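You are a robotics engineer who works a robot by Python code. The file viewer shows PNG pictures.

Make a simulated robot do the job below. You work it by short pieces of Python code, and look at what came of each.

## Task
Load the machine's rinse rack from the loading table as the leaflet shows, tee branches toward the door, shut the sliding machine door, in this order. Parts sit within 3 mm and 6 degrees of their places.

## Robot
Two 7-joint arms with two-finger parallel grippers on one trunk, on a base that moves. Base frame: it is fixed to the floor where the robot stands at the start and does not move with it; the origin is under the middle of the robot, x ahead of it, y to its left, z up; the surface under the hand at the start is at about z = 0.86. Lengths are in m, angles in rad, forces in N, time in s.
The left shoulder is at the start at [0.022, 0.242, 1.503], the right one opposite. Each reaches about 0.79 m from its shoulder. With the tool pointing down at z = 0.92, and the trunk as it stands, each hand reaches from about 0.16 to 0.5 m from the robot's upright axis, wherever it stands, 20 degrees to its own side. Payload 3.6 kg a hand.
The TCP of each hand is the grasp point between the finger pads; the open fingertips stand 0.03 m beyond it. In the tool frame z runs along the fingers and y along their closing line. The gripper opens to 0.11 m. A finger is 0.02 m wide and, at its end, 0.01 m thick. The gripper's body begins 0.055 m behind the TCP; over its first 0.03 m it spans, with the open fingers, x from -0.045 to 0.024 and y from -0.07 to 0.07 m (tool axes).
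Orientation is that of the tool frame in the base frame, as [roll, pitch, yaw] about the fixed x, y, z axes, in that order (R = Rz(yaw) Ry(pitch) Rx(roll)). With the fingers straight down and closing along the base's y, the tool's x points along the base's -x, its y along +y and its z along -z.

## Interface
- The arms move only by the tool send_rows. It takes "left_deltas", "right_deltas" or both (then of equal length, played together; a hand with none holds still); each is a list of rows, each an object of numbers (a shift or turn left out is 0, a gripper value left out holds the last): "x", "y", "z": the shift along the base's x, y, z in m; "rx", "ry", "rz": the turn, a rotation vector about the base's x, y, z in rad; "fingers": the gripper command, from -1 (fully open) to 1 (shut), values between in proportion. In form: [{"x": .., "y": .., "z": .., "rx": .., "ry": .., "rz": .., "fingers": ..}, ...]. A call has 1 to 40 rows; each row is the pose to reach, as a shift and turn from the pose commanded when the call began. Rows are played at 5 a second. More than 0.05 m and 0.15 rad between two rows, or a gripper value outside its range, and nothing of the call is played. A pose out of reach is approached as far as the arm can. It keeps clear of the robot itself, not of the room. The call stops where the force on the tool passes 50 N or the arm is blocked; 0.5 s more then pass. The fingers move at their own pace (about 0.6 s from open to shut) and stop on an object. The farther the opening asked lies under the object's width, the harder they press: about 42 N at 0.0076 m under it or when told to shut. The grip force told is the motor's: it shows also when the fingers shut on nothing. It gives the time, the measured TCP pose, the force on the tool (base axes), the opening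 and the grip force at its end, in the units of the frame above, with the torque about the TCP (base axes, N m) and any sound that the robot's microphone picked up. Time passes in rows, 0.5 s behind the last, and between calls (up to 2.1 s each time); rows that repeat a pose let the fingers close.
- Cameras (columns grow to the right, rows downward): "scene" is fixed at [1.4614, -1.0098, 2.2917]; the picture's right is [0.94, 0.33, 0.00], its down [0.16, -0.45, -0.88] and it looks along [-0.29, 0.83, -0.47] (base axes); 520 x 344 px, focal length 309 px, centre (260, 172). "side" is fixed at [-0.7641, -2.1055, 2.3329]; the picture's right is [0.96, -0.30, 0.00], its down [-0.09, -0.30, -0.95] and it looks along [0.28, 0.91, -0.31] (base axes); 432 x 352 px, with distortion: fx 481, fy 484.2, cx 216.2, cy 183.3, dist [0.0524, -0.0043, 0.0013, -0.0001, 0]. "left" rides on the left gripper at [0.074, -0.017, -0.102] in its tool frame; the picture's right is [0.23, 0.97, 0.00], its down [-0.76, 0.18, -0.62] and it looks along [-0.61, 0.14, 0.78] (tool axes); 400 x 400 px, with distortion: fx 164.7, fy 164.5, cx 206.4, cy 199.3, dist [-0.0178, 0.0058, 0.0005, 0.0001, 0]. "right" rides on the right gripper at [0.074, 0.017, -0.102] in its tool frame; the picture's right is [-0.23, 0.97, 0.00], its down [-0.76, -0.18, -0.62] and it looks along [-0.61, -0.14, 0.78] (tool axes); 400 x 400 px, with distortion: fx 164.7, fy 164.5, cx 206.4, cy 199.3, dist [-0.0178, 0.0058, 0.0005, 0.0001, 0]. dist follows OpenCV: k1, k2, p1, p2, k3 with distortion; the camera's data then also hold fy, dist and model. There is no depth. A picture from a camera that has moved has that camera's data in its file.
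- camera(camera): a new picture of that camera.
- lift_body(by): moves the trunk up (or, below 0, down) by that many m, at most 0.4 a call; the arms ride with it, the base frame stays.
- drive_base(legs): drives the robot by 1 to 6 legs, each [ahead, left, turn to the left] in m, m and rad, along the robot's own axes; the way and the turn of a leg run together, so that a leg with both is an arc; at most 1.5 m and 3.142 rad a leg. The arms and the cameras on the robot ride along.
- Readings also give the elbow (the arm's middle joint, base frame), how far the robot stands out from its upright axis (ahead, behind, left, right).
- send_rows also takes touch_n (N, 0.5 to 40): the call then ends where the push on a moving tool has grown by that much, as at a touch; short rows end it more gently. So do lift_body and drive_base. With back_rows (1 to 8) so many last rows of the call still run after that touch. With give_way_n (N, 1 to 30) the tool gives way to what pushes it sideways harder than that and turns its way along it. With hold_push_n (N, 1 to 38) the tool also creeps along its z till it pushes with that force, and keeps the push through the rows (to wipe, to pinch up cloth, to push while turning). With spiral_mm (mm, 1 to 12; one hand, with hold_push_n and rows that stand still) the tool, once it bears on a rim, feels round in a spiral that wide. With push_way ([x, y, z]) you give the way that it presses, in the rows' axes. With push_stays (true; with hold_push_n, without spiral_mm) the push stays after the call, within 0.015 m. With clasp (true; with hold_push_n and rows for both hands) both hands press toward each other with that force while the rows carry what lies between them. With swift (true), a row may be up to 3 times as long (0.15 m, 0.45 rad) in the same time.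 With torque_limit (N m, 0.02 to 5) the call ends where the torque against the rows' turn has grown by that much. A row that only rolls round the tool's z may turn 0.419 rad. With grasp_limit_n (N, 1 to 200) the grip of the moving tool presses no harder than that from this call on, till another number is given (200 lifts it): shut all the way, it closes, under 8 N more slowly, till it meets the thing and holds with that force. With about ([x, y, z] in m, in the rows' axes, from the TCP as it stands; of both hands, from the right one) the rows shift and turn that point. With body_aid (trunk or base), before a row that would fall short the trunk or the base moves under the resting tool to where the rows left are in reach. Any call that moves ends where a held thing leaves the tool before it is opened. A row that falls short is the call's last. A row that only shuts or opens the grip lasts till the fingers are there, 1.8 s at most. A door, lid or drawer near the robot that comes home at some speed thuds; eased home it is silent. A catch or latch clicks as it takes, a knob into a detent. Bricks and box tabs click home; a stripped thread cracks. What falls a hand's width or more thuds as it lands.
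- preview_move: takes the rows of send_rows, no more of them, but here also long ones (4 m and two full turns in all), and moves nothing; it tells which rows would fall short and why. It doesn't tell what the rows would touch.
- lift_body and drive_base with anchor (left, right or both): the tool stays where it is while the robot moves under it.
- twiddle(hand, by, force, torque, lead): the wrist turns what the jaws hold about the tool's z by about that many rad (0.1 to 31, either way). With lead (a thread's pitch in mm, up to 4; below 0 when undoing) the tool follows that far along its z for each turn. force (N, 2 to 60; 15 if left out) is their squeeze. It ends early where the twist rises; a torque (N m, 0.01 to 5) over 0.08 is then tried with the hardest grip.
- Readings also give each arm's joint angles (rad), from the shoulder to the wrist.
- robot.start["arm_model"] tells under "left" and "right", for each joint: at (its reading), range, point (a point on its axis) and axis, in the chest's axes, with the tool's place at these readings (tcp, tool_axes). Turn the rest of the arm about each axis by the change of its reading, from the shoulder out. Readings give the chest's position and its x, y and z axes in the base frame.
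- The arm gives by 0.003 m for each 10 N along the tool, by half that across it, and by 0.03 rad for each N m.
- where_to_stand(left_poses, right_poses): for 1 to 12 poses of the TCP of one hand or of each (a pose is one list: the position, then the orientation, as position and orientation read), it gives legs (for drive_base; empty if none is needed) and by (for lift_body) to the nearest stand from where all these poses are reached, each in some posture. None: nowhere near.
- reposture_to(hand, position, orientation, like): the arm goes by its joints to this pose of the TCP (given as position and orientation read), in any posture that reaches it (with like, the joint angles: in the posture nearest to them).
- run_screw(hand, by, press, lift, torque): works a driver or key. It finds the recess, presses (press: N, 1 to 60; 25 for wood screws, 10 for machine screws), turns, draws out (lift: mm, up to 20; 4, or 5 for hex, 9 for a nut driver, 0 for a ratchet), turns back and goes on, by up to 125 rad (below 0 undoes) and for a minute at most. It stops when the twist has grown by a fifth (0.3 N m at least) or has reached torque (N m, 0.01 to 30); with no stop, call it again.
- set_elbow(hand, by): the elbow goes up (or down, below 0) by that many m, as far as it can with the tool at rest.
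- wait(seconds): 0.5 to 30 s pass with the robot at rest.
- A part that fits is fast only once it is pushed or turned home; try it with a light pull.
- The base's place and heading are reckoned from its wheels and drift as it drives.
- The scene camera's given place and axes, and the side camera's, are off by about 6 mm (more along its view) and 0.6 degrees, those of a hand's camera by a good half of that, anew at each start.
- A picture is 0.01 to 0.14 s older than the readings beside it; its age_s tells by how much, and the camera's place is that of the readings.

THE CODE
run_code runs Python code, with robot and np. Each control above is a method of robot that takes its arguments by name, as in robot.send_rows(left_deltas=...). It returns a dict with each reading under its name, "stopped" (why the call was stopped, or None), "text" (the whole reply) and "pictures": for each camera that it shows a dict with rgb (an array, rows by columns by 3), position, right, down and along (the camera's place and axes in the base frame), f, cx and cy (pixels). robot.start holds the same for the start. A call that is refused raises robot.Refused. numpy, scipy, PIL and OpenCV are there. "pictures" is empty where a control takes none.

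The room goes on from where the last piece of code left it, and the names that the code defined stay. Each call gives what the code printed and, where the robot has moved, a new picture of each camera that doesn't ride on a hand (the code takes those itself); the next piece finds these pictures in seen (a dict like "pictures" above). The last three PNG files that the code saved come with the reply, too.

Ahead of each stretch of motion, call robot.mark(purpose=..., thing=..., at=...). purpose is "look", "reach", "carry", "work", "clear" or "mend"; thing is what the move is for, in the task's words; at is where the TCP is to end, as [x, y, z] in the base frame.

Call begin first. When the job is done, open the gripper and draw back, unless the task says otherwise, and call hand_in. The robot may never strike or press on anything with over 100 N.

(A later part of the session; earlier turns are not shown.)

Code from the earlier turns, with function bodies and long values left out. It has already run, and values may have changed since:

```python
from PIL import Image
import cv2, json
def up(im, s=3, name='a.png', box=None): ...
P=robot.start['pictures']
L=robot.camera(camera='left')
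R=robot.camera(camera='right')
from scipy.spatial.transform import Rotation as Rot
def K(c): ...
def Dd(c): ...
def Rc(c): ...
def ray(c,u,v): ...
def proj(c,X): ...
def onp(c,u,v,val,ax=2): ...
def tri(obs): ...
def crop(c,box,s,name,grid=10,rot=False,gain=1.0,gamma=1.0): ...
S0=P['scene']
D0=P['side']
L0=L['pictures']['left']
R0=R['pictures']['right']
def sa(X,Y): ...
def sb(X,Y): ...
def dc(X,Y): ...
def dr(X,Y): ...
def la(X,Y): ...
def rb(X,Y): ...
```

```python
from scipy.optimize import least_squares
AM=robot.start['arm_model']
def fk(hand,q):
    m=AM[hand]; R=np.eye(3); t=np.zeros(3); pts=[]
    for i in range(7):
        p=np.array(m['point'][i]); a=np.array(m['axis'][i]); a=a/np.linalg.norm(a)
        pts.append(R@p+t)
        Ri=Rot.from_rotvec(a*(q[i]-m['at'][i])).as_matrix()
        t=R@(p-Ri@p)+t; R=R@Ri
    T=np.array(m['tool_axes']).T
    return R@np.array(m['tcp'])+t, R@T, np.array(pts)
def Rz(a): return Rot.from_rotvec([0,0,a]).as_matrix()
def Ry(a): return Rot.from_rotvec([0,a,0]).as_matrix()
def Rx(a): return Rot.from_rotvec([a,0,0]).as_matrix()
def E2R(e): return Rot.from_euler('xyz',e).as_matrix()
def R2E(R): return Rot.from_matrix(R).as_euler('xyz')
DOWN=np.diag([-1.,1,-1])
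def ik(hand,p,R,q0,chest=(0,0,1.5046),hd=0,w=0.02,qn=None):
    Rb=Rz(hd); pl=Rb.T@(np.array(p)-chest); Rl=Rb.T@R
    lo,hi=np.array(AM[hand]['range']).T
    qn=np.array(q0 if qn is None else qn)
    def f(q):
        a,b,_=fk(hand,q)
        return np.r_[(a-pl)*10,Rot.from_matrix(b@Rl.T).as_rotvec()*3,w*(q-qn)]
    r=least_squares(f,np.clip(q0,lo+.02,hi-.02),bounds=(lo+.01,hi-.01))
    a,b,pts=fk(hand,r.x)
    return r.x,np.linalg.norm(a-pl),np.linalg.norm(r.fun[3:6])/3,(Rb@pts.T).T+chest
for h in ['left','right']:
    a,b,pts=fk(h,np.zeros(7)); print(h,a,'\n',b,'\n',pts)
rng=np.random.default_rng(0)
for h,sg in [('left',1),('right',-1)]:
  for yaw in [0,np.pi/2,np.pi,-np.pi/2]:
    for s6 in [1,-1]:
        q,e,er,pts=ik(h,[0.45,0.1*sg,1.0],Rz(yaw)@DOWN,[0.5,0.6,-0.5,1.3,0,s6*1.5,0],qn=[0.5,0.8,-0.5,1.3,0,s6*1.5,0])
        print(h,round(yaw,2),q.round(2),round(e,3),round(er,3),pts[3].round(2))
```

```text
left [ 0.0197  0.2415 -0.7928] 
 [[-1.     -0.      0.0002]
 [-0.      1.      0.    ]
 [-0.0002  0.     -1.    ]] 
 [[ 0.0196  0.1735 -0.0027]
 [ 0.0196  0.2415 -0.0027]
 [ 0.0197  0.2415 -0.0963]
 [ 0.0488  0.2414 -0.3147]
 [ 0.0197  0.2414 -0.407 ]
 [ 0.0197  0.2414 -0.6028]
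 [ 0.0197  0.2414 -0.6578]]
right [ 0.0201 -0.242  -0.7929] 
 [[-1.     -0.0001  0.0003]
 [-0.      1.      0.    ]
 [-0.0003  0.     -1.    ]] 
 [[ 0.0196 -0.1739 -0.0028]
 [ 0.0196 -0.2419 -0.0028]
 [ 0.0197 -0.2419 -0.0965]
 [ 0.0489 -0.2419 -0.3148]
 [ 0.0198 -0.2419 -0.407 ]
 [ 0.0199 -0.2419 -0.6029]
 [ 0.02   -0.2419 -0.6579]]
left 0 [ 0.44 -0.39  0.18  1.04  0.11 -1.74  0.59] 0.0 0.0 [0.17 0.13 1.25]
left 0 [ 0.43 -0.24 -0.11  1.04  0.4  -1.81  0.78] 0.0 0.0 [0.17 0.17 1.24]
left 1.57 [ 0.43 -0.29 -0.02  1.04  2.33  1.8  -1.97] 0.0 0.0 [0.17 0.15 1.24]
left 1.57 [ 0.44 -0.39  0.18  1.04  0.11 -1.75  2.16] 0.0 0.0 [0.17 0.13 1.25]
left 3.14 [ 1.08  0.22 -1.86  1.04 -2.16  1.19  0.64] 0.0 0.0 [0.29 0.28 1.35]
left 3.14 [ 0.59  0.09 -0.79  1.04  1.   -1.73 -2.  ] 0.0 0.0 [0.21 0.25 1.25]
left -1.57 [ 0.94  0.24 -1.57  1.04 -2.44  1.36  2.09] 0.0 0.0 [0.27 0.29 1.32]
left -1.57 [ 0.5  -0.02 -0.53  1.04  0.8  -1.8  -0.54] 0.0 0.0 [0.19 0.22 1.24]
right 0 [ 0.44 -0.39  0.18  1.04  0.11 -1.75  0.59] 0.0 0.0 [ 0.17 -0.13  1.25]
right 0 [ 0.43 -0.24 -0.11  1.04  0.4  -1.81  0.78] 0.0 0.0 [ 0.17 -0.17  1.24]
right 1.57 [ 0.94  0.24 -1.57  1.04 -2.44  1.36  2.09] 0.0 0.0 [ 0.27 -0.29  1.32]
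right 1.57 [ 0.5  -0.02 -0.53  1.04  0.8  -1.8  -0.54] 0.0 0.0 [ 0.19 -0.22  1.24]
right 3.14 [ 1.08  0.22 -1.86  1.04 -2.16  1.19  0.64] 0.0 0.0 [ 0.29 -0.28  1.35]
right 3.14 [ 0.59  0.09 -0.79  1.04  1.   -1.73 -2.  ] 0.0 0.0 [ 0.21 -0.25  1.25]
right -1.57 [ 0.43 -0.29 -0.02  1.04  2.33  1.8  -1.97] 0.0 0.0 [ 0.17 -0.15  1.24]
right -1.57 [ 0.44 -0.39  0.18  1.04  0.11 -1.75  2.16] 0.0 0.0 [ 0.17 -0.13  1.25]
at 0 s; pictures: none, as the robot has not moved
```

```python
def draw(c,pts3,box,s,name,gamma=0.7,lines=None):
    o=crop(c,box,s,None,grid=20,gamma=gamma)
    def f(X):
        u=proj(c,X); return np.c_[(u[:,0]-box[0]+.5)*s,(u[:,1]-box[1]+.5)*s]
    if pts3 is not None and len(pts3):
        for p in f(pts3): cv2.circle(o,(int(p[0]),int(p[1])),2,(255,0,255),-1)
    for l in (lines or []):
        cv2.polylines(o,[np.round(f(l)*16).astype(np.int32)],False,(255,0,0),1,cv2.LINE_AA,4)
    if name: Image.fromarray(o).save(name)
    return o
th=np.linspace(0,2*np.pi,60)
circ=lambda c,r:np.c_[c[0]+r*np.cos(th),c[1]+r*np.sin(th),c[2]+0*th]
draw(R0,None,(120,0,350,150),6,'a.png',lines=[circ((0,0,0.05),0.27)])
draw(L0,None,(100,0,330,150),6,'b.png',lines=[circ((0,0,0.05),0.27)])
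draw(S0,None,(40,200,270,344),6,'c.png',lines=[circ((0,0,0.05),0.27)])
print('leg feet',tri([la(400,790),rb(585,855)]),tri([la(985,925),rb(1130,685)]))
print(onp(*la(400,790),0),onp(*la(985,925),0),onp(*sa(1300,1075),0))
```

```text
leg feet (array([0.2677, 0.4681, 0.1781]), [0.0002, 0.0002]) (array([ 0.2812, -0.1319,  0.2199]), [0.0032, 0.0032])
[0.2842 0.4993 0.    ] [ 0.3071 -0.1756  0.    ] [0.653 0.51  0.   ]
at 0 s; pictures: a.png, b.png, c.png
```

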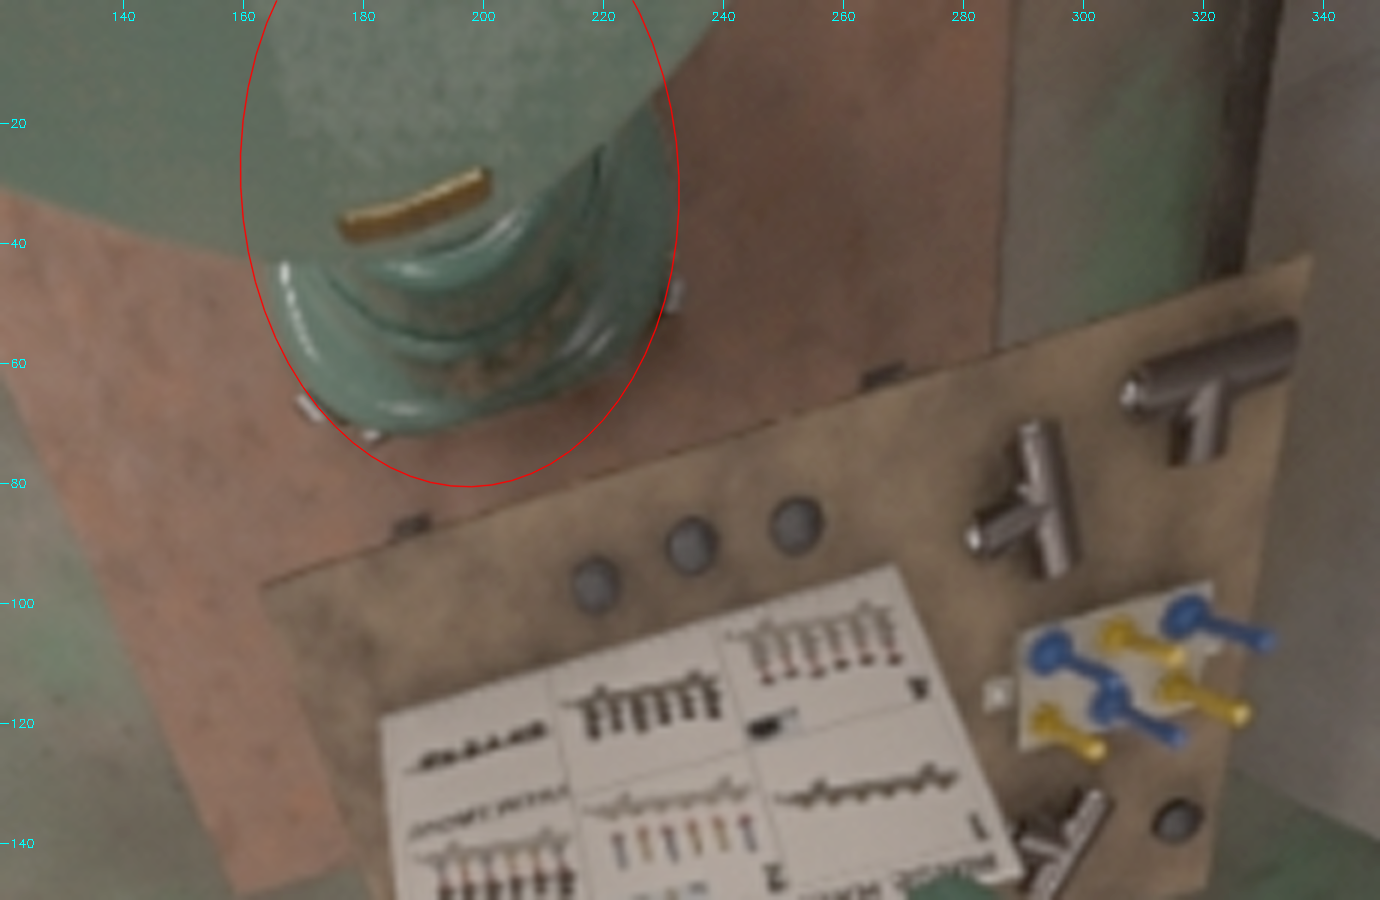

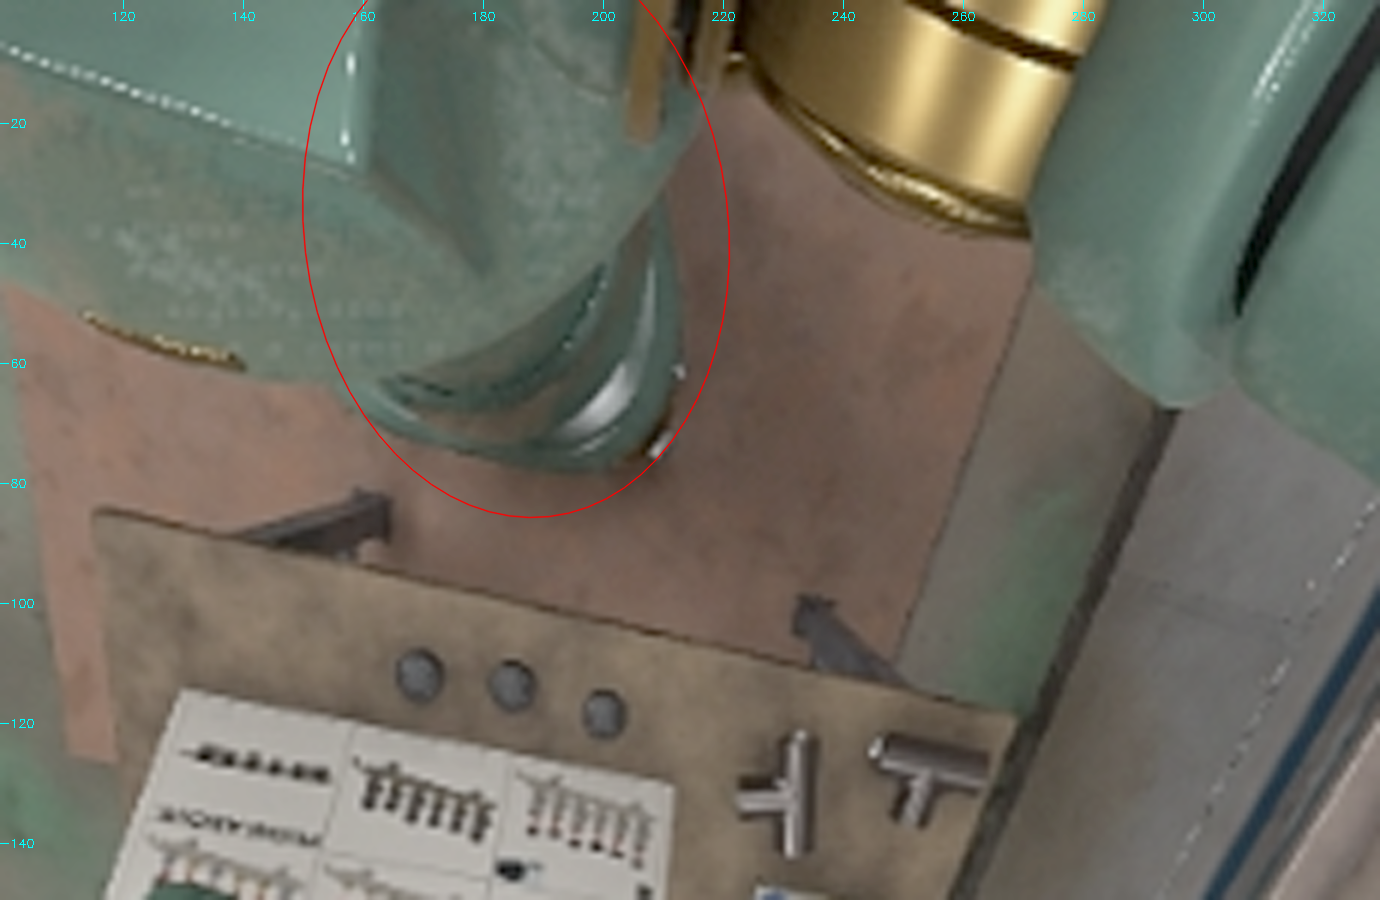

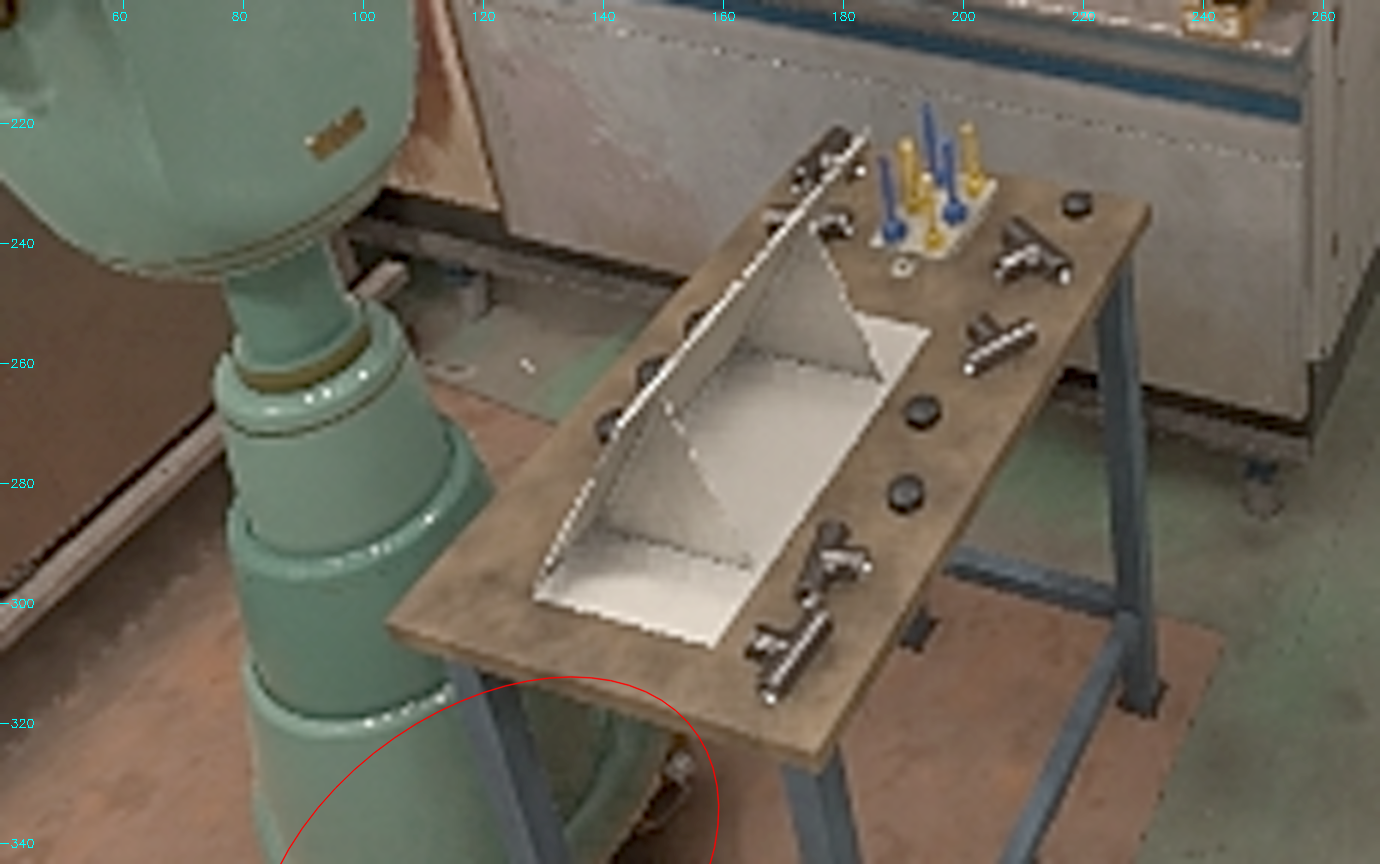

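```python
from scipy.spatial.transform import Slerp
from scipy.interpolate import PchipInterpolator
ST=dict(robot.start)
LOG=[]
def upd(r,show=True):
    for k,v in r.items():
        if k not in('pictures',): ST[k]=v
    LOG.append({k:v for k,v in r.items() if k!='pictures'})
    if show: brief(r)
    return r
def brief(r):
    print('t',r.get('clock'),'stopped:',r.get('stopped'),'base',r.get('robot x, y, heading'),'chest z',r.get('chest position',[0,0,0])[2],'out',r.get('stands out'))
    for h in('left','right'):
        if h+'_position' in r: print(' ',h,np.array(r[h+'_position']),np.array(r[h+'_orientation']),'F',r[h+'_ft_force'],'open',r[h+'_opening'],r[h+'_grip_force'],'q',np.round(r[h+'_joint angles'],2),'elb',np.round(r[h+'_elbow'],2))
    ex=[l for l in r['text'].split('\n') if not any(l.startswith(p) for p in('left_','right_','clock','trunk travel','robot x','stands out','chest'))]
    if ex: print('  >>',' | '.join(ex))
def pose(h): return np.array(ST[h+'_position'],float),E2R(ST[h+'_orientation'])
def fv(w): return float(np.clip(1-2*w/0.11,-1,1))
def mkpath(p0,R0_,wps,vmax=0.042,wmax=0.125,rc=0.04):
    # dense polyline with rounded corners; returns function of s in [0,1] and number of rows needed
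    Ps=[np.array(p0,float)];Rs=[R0_]
    for w in wps:
        Ps.append(np.array(w[0],float) if w[0] is not None else Ps[-1]); Rs.append(w[1] if len(w)>1 and w[1] is not None else Rs[-1])
    cost=[max(np.linalg.norm(Ps[i+1]-Ps[i])/vmax,Rot.from_matrix(Rs[i+1]@Rs[i].T).magnitude()/wmax,1e-3) for i in range(len(Ps)-1)]
    s=np.r_[0,np.cumsum(cost)]; tot=s[-1]
    sl=Slerp(s,Rot.from_matrix(np.array(Rs))); Pa=np.array(Ps)
    hw=rc/vmax
    def f(u):
        x=u*tot; w=min(hw,x,tot-x)
        xs=np.clip(x+np.linspace(-w,w,9),0,tot)
        p=np.array([np.interp(xs,s,Pa[:,k]).mean() for k in range(3)])
        return p,sl(xs).mean().as_matrix()
    return f,tot
def prof(n,ramp=2.0):
    t=(np.arange(n)+.5); v=np.minimum(1,np.minimum(t,n-t)/ramp); return np.cumsum(v)/v.sum(), v.sum()
def rows_for(paths,fing=None,vmax=0.042,wmax=0.125,rc=0.04,nmin=1,hold=0):
    fs={h:mkpath(*pose(h),w,vmax,wmax,rc) for h,w in paths.items()}
    tot=max(v[1] for v in fs.values()); n=nmin
    while prof(n)[1]<tot and n<200: n+=1
    us=list(prof(n)[0])+[1.0]*hold; out={}
    for h,(f,_) in fs.items():
        p0,Rr=pose(h); rows=[]
        for i,u in enumerate(us):
            p,R=f(min(u,1.0)); rv=Rot.from_matrix(R@Rr.T).as_rotvec(); d=p-p0
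            r=dict(x=float(d[0]),y=float(d[1]),z=float(d[2]),rx=float(rv[0]),ry=float(rv[1]),rz=float(rv[2]))
            if fing and h in fing:
                g=fing[h]
                if isinstance(g,tuple):
                    if u>=g[1]: r['fingers']=g[0]
                else: r['fingers']=g
            rows.append(r)
        out[h+'_deltas']=rows
    return out
def prev(left=None,right=None,**k):
    paths={h:w for h,w in(('left',left),('right',right)) if w}
    rw=rows_for(paths,**k); n=len(next(iter(rw.values())))
    if n>40: rw={a:b[len(b)%2==0::2] for a,b in rw.items()}
    print(n,'rows:',robot.preview_move(**rw)['text'])
def go(left=None,right=None,fing=None,vmax=0.042,wmax=0.125,rc=0.04,nmin=1,hold=0,show=True,**kw):
    paths={h:w for h,w in(('left',left),('right',right)) if w}
    rw=rows_for(paths,fing,vmax,wmax,rc,nmin,hold)
    assert len(next(iter(rw.values())))<=40, len(next(iter(rw.values())))
    return upd(robot.send_rows(**rw,**kw),show)
PICS={}
def cam(h,name=None):
    r=robot.camera(camera=h); c=r['pictures'][h]
    if h in('left','right'): c['tcp']=pose(h); c['hand']=h; c['opening']=ST[h+'_opening']
    c['base']=list(ST['robot x, y, heading'])
    if name: PICS[name]=c
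    return c
def TD(yaw=0,pitch=0): return Rz(np.radians(yaw))@Ry(-np.radians(pitch))@DOWN
print(TD(0,35))
prev(left=[((0.30,0.28,1.55),TD(5,10)),((0.36,0.36,1.32),TD(20,20))],right=[((0.34,0.02,1.5),TD(0,15)),((0.36,0.03,1.26),TD(0,35))])
print('tank',tri([(S0,95/3,722/3),(D0,217/3,915/3)]), onp(S0,0,1030/3,0.0),onp(S0,225/3,830/3,0.0),onp(D0,325/3,1020/3,0.1))
```

```text
[[-0.8192  0.      0.5736]
 [ 0.      1.      0.    ]
 [-0.5736  0.     -0.8192]]
13 rows: every row is in reach
tank (array([-0.7877,  0.1693,  0.8467]), [0.1244, 0.1244]) [-0.9202 -0.2898  0.    ] [-0.9284  0.4139  0.    ] [-0.6231  1.0849  0.1   ]
at 0 s; pictures: scene, side
```

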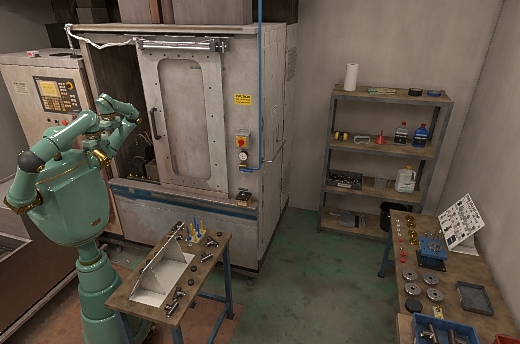

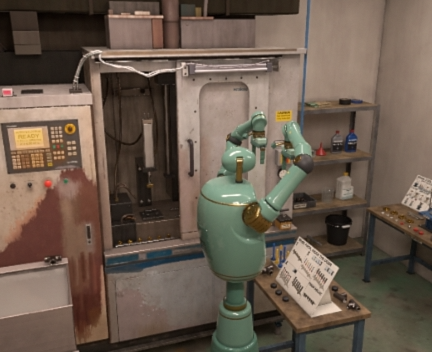

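```python
robot.mark(purpose='look',thing='leaflet',at=[0.36,0.03,1.14])
go(left=[((0.30,0.28,1.55),TD(5,10)),((0.36,0.36,1.32),TD(20,20))],right=[((0.34,0.02,1.5),TD(0,15)),((0.36,0.03,1.26),TD(0,35))])
upd(robot.lift_body(by=-0.12))
c=cam('right','leaf');crop(c,(0,0,400,260),4,'a.png',rot=True,gain=1.2)
c=cam('left','L1');crop(c,(0,0,400,260),4,'b.png',grid=20,gain=1.2)
```

```text
t 3.9 stopped: None base [0.0006, 0.0019, 0.0] chest z 1.5067 out [0.399, 0.27, 0.614, 0.304]
  left [0.359  0.3598 1.3187] [-3.141  0.348 -2.795] F [0.1, -1.0, 0.5] open 0.11 0.1 q [ 1.83  1.42 -1.87  2.33 -2.42  1.68 -2.36] elb [0.1  0.55 1.51]
  right [0.359  0.0282 1.2599] [-3.14   0.611  3.14 ] F [-0.3, 0.0, 0.1] open 0.1098 0.0 q [ 1.79 -0.02 -2.05  2.03 -2.63  1.63 -1.41] elb [ 0.33 -0.21  1.56]
  >> left joints allow a turn about the tool's z of: [0.698, -5.411] | right joints allow a turn about the tool's z of: [4.538, -2.094]
t 5.9 stopped: None base [0.0006, 0.0019, 0.0] chest z 1.3876 out [0.399, 0.27, 0.614, 0.303]
  left [0.3579 0.3597 1.2006] [-3.141  0.348 -2.795] F [0.5, 0.1, 0.2] open 0.11 0.1 q [ 1.31  1.44 -1.29  2.35 -2.49  1.79 -2.43] elb [0.1  0.55 1.37]
  right [0.359  0.0291 1.1417] [-3.14   0.611  3.138] F [0.0, 0.3, -1.3] open 0.1098 0.1 q [ 2.02 -0.16 -2.19  2.06 -2.43  1.37 -1.16] elb [ 0.32 -0.17  1.5 ]
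at 6 s; pictures: scene, side, a.png, b.png
```

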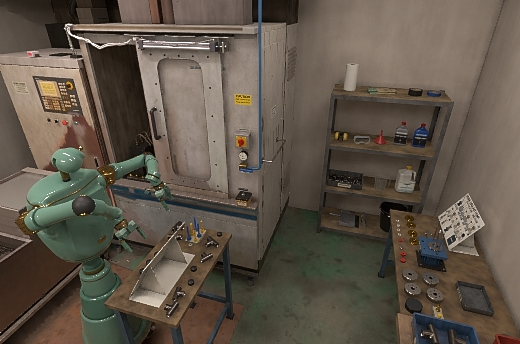

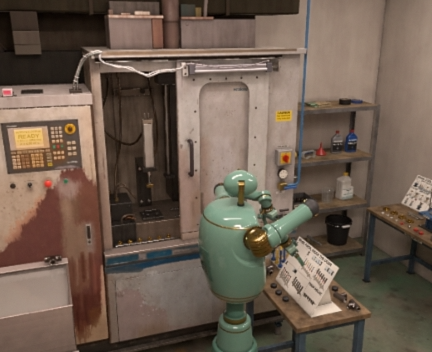

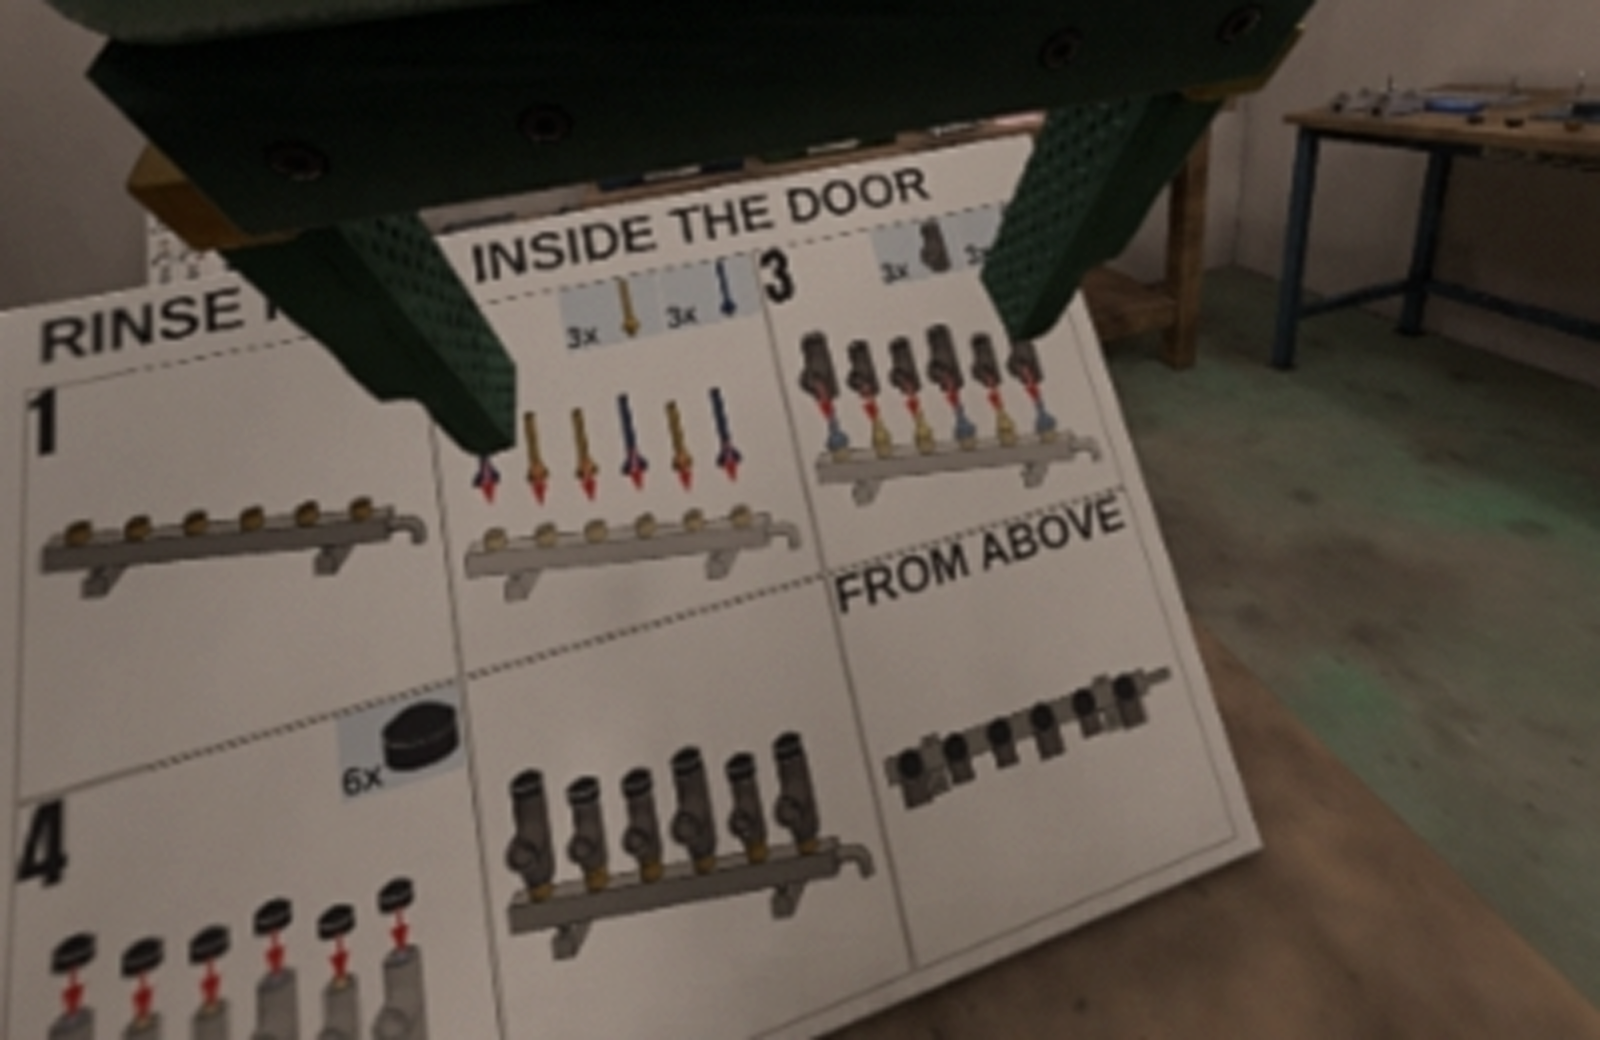

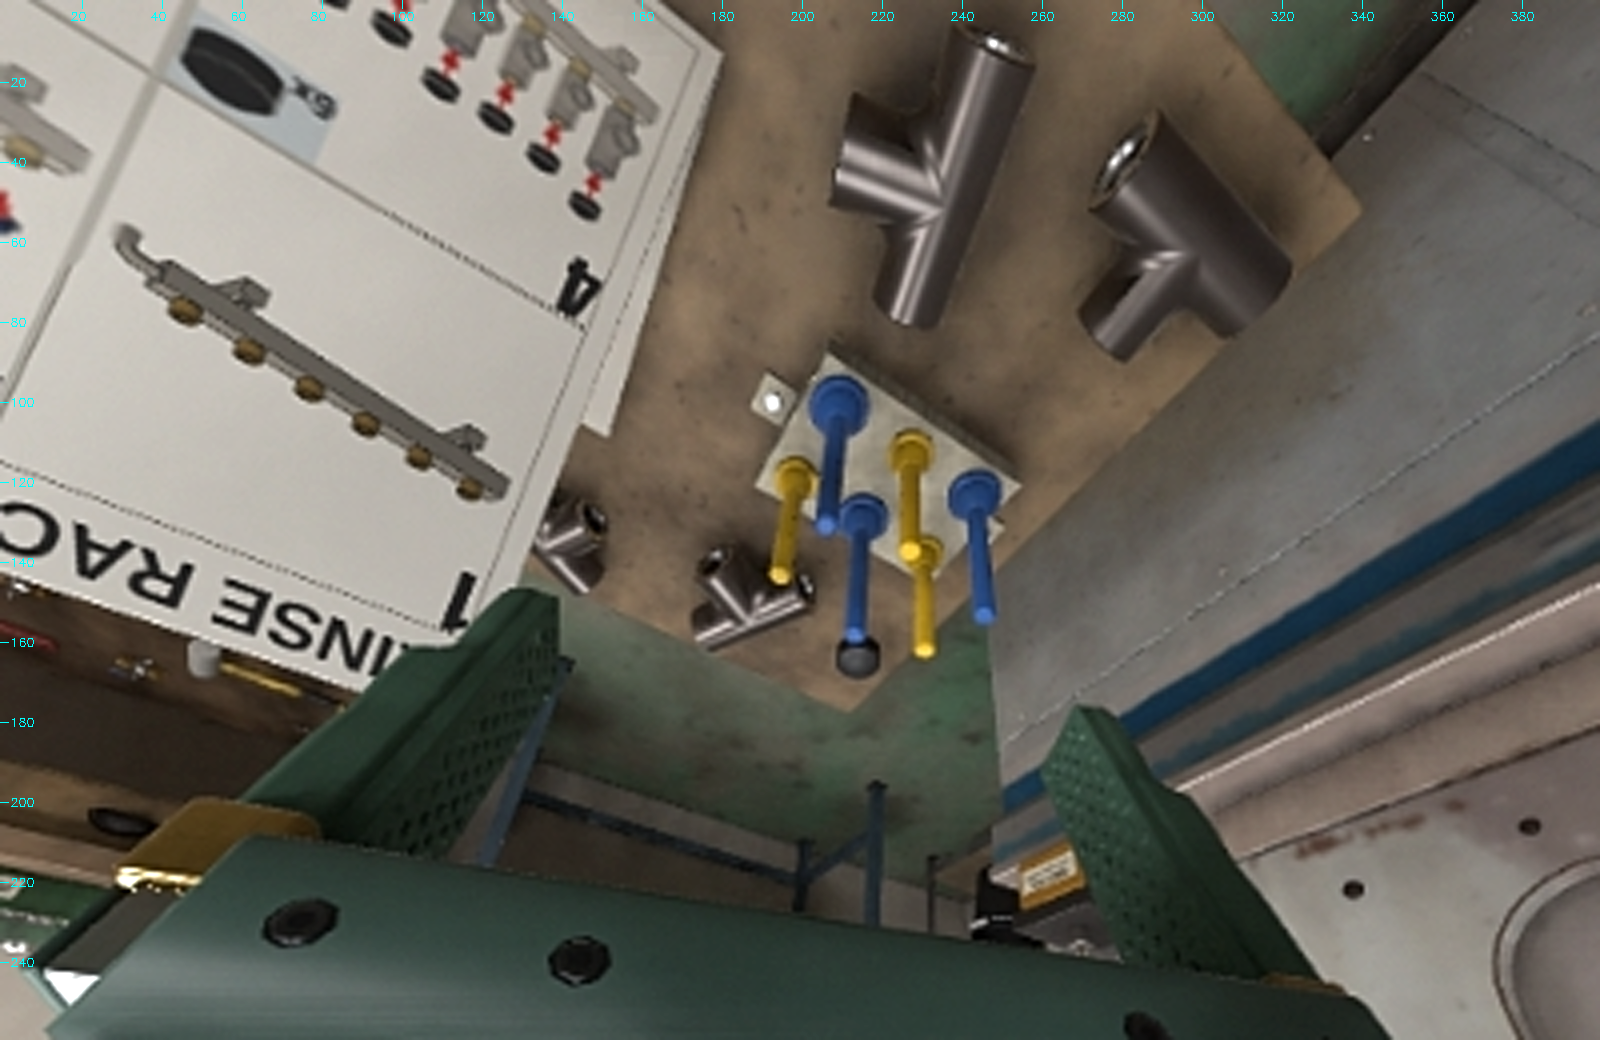

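```python
c=PICS['leaf']
crop(c,(100,0,300,200),7,'a.png',rot=True,gain=1.7)
L1=PICS['L1']
crop(L1,(165,75,275,180),12,'b.png',gain=1.2)
crop(L1,(195,0,345,100),10,'c.png',gain=1.3)
```

```text
at 6 s; pictures: a.png, b.png, c.png
```

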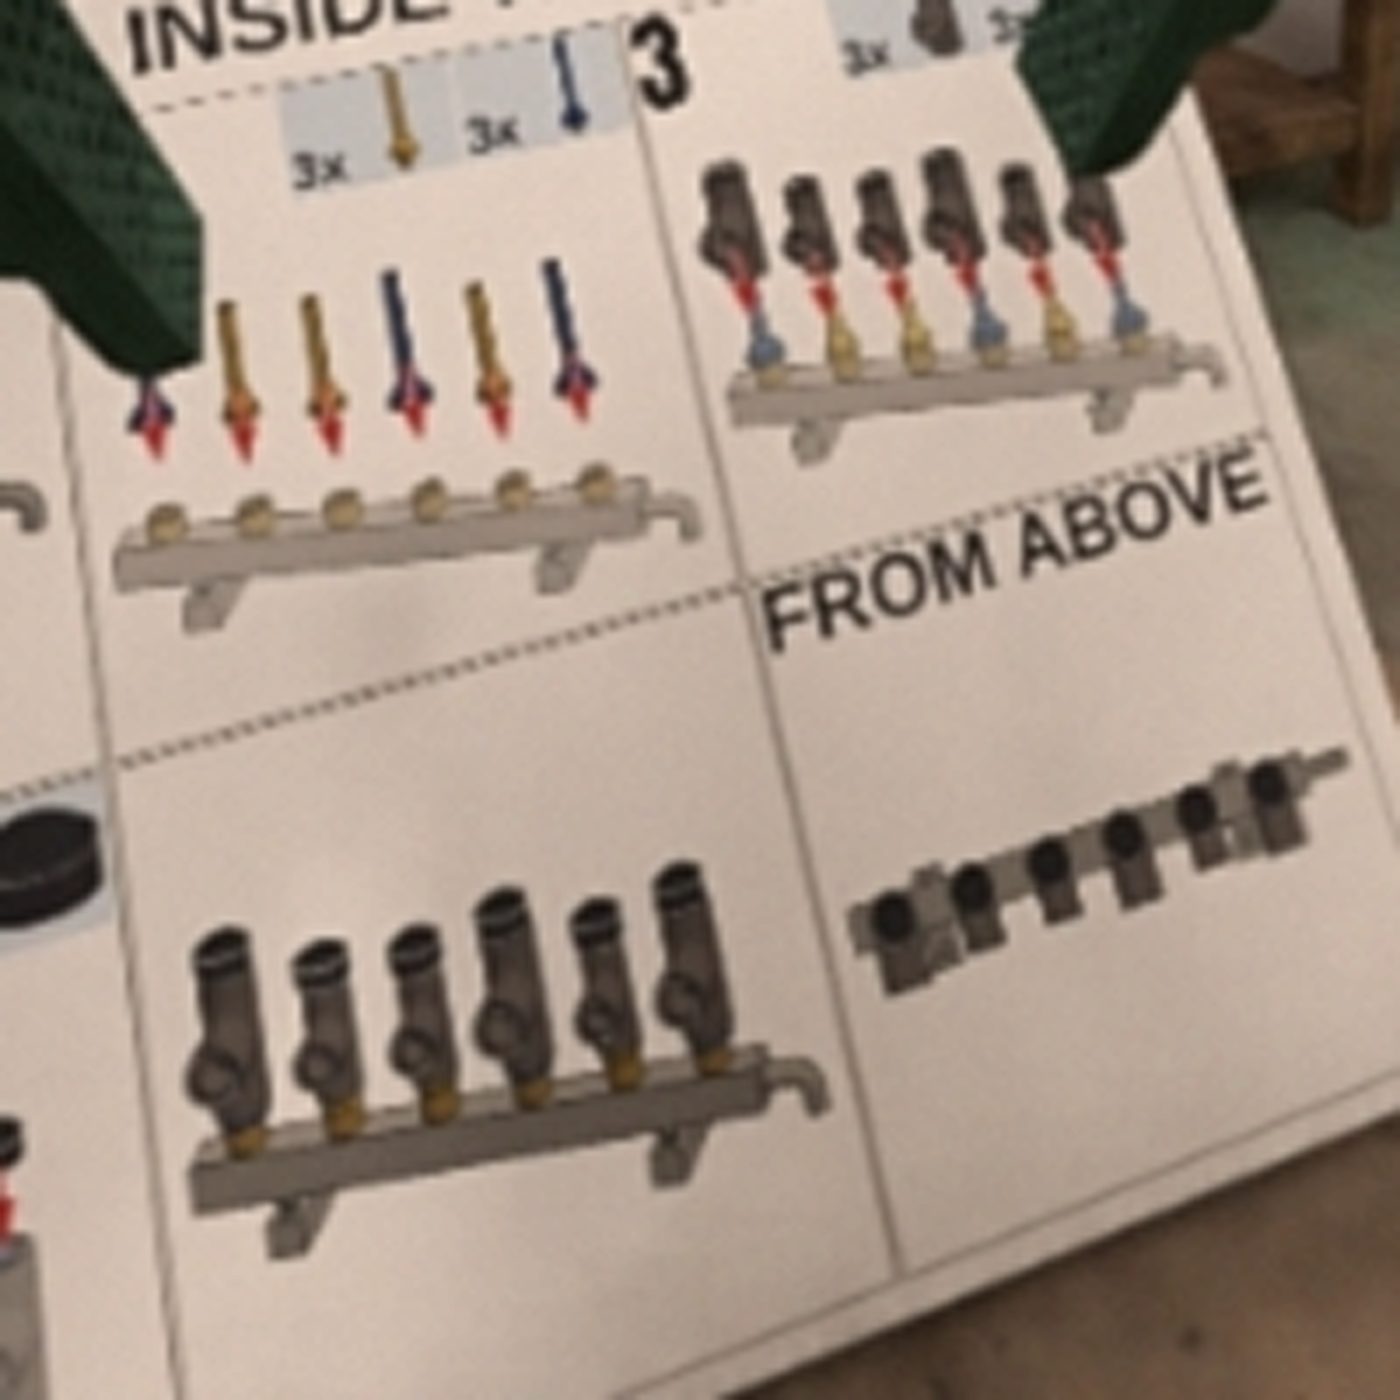

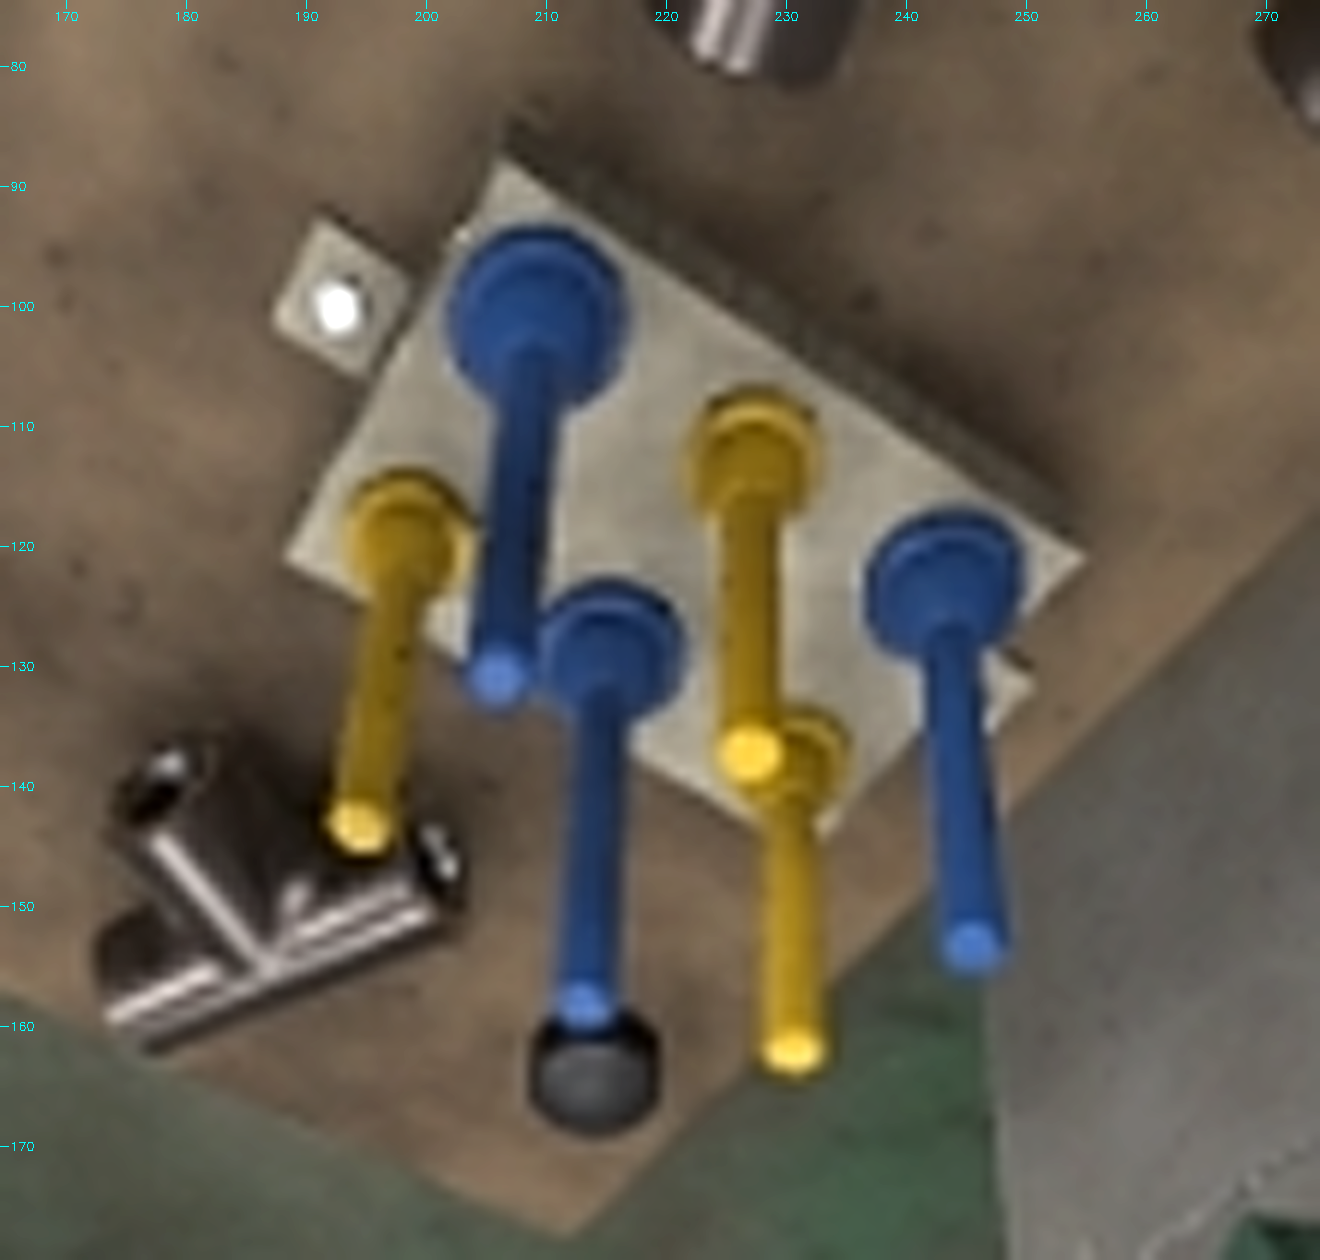

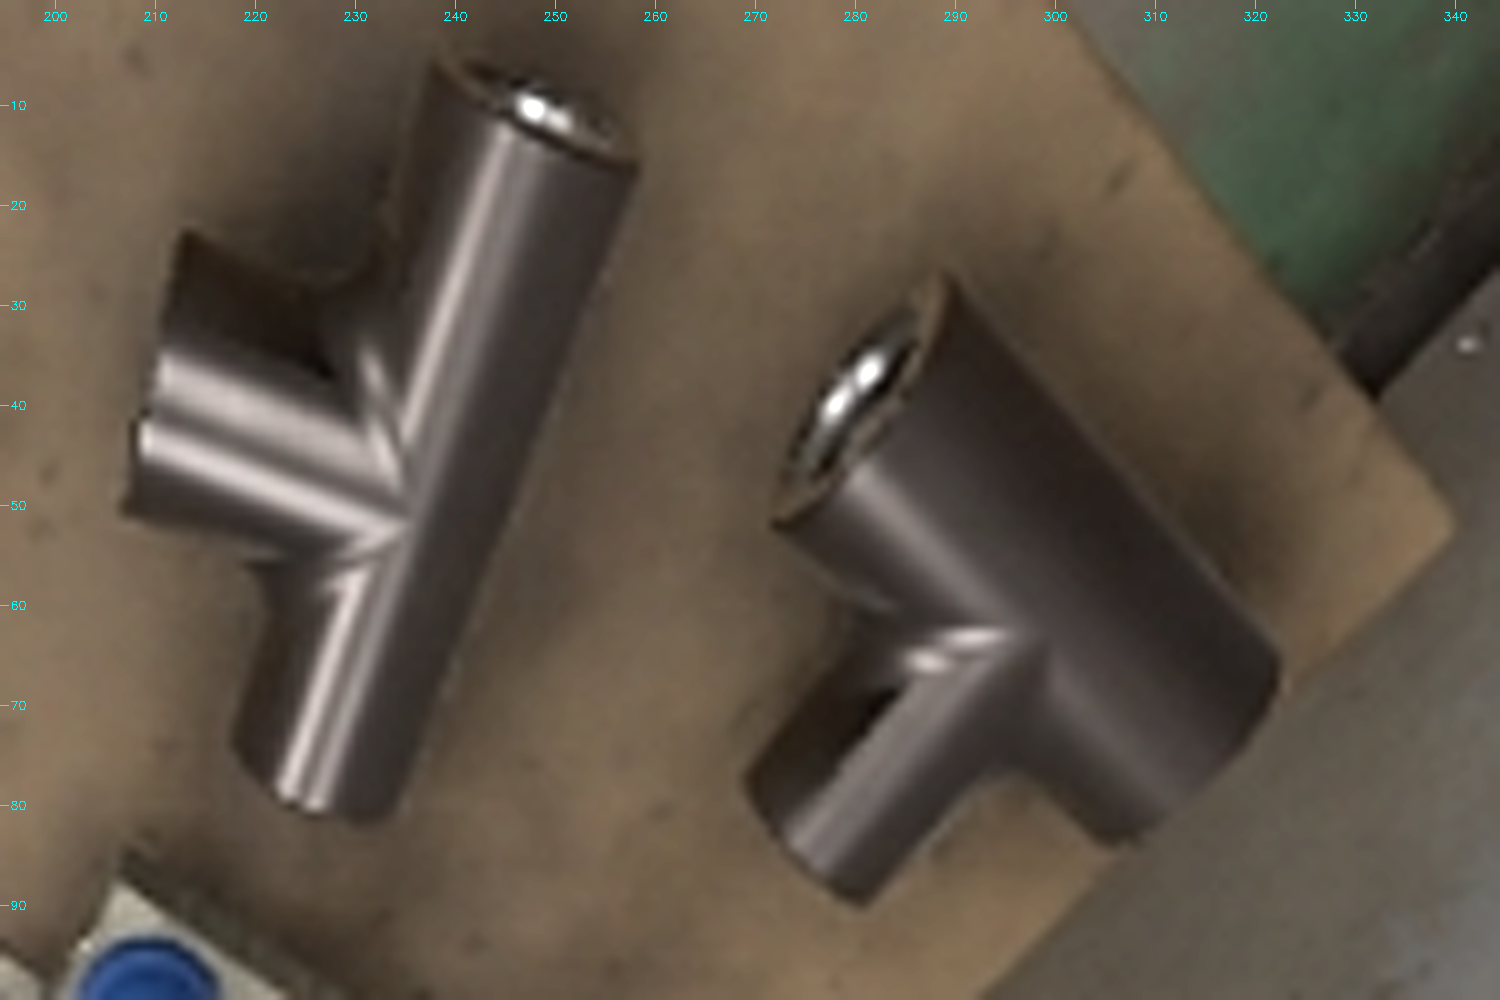

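```python
def l1(X,Y): return (L1,165+X/12-.5,75+Y/12-.5)
def l1c(X,Y): return (L1,195+X/10-.5,Y/10-.5)
tips={'B_nl':[la(287,293),rb(133,547),l1(972,945)],'Y_nm':[la(365,318),rb(240,530),l1(751,752)],'B_nr':[la(430,322),rb(310,497),l1(498,677)],
'Y_fl':[la(316,237),rb(162,462),l1(792,1050)],'B_fm':[la(384,236),rb(237,435),l1(583,1003)],'Y_fr':[la(457,262),rb(333,420),l1(360,826)]}
for k,v in tips.items():
    X,e=tri(v); print(k,X,e, np.linalg.norm(X-L1['position']))
print('holder corners',[onp(*l1(*p),0.885) for p in[(500,160),(1085,557),(825,835),(287,558)]])
print('holder foot',onp(*l1(515,115),0.86),onp(*l1(338,305),0.866))
print('flange',[onp(*l1(*p),0.889) for p in[(945,583),(757,455),(538,320),(797,765),(612,648),(405,528)]])
print('flange d',np.linalg.norm(onp(*l1(447,320),0.889)-onp(*l1(628,320),0.889)),np.linalg.norm(onp(*l1(691,455),0.889)-onp(*l1(822,455),0.889)))
print('stem d',np.linalg.norm(onp(*l1(720,752),0.975)-onp(*l1(783,752),0.975)),np.linalg.norm(onp(*l1(467,677),0.985)-onp(*l1(531,677),0.985)))
print('table corner',tri([l1c(1455,522),la(125,637),rb(80,995)]),tri([(L1,848/4-.5,712/4-.5),la(348,85),rb(205,262)]))
print('cap',tri([l1(595,1080),la(362,158),rb(236,335)]),np.linalg.norm(onp(*l1(530,1075),0.875)-onp(*l1(660,1075),0.875)))
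```

```text
B_nl [0.4345 0.4843 1.0091] [0.0018, 0.0033, 0.0018] 0.35678728265670306
Y_nm [0.435  0.4353 0.9942] [0.002, 0.0019, 0.0017] 0.3473156269964301
B_nr [0.4399 0.3915 1.0043] [0.0023, 0.0032, 0.0009] 0.3280554669713969
Y_fl [0.4852 0.4877 0.9912] [0.0019, 0.0039, 0.002] 0.3971958780720879
B_fm [0.4876 0.4393 1.0054] [0.0018, 0.002, 0.0013] 0.3688525753375643
Y_fr [0.4894 0.3916 0.9885] [0.0018, 0.0017, 0.0009] 0.3685907507721743
holder corners [array([0.4267, 0.3729, 0.885 ]), array([0.4219, 0.5119, 0.885 ]), array([0.507 , 0.5144, 0.885 ]), array([0.5174, 0.3763, 0.885 ])]
holder foot [0.429  0.3753 0.86  ] [0.475  0.3633 0.866 ]
flange [array([0.4408, 0.4908, 0.889 ]), array([0.4415, 0.4423, 0.889 ]), array([0.4443, 0.3927, 0.889 ]), array([0.4931, 0.4946, 0.889 ]), array([0.4929, 0.4434, 0.889 ]), array([0.4947, 0.3927, 0.889 ])]
flange d 0.033972977993688036 0.025593874484663704
stem d 0.010934720445810222 0.010578676473911482
table corner (array([0.2444, 0.5443, 0.8757]), [0.003, 0.0016, 0.0039]) (array([0.674 , 0.5536, 0.8803]), [0.0029, 0.0006, 0.0025])
cap (array([0.6047, 0.5159, 0.8893]), [0.0012, 0.0009, 0.0019]) 0.036571303457825256
at 6 s; pictures: none, as the robot has not moved
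```

```python
def tool2w(c,X):
    p,R=c['tcp']; return p+np.atleast_2d(X)@R.T
def finger_lines(c,w=None):
    w=c['opening'] if w is None else w; ls=[]
    for s in(1,-1):
        a=s*w/2;b=s*(w/2+0.01)
        ls.append(tool2w(c,[[.01,a,.03],[-.01,a,.03],[-.01,b,.03],[.01,b,.03],[.01,a,.03]]))
        ls.append(tool2w(c,[[.01,a,.03],[.01,a,-.04]]));ls.append(tool2w(c,[[-.01,a,.03],[-.01,a,-.04]]));ls.append(tool2w(c,[[.01,b,.03],[.01,b,.0]]))
    return ls
L0['tcp']=(np.array(robot.start['left_position']),E2R(robot.start['left_orientation']));L0['opening']=0.11;L0['hand']='left'
R0['tcp']=(np.array(robot.start['right_position']),E2R(robot.start['right_orientation']));R0['opening']=0.11;R0['hand']='right'
for c in (L0,L1,R0,PICS['leaf']):
    p,R=c['tcp']; print(R.T@(c['position']-p), (Rc(c)@R).round(4).tolist())
draw(L0,None,(70,130,330,260),6,'a.png',lines=finger_lines(L0))
draw(R0,None,(80,130,340,260),6,'b.png',lines=finger_lines(R0))
```

```text
[ 0.0758 -0.0171 -0.1004] [[0.2272, 0.9738, 0.0006], [-0.7629, 0.1783, -0.6215], [-0.6052, 0.1408, 0.7835]]
[ 0.0732 -0.0174 -0.1007] [[0.2262, 0.9741, 0.0], [-0.7614, 0.1769, -0.6236], [-0.6075, 0.1411, 0.7816]]
[ 0.0747  0.0181 -0.1008] [[-0.2275, 0.9738, 0.0009], [-0.7618, -0.1775, -0.623], [-0.6065, -0.1426, 0.7823]]
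[ 0.0741  0.0165 -0.1002] [[-0.2261, 0.9742, -0.0005], [-0.7621, -0.1771, -0.6227], [-0.6068, -0.1405, 0.7824]]
at 6 s; pictures: a.png, b.png
```

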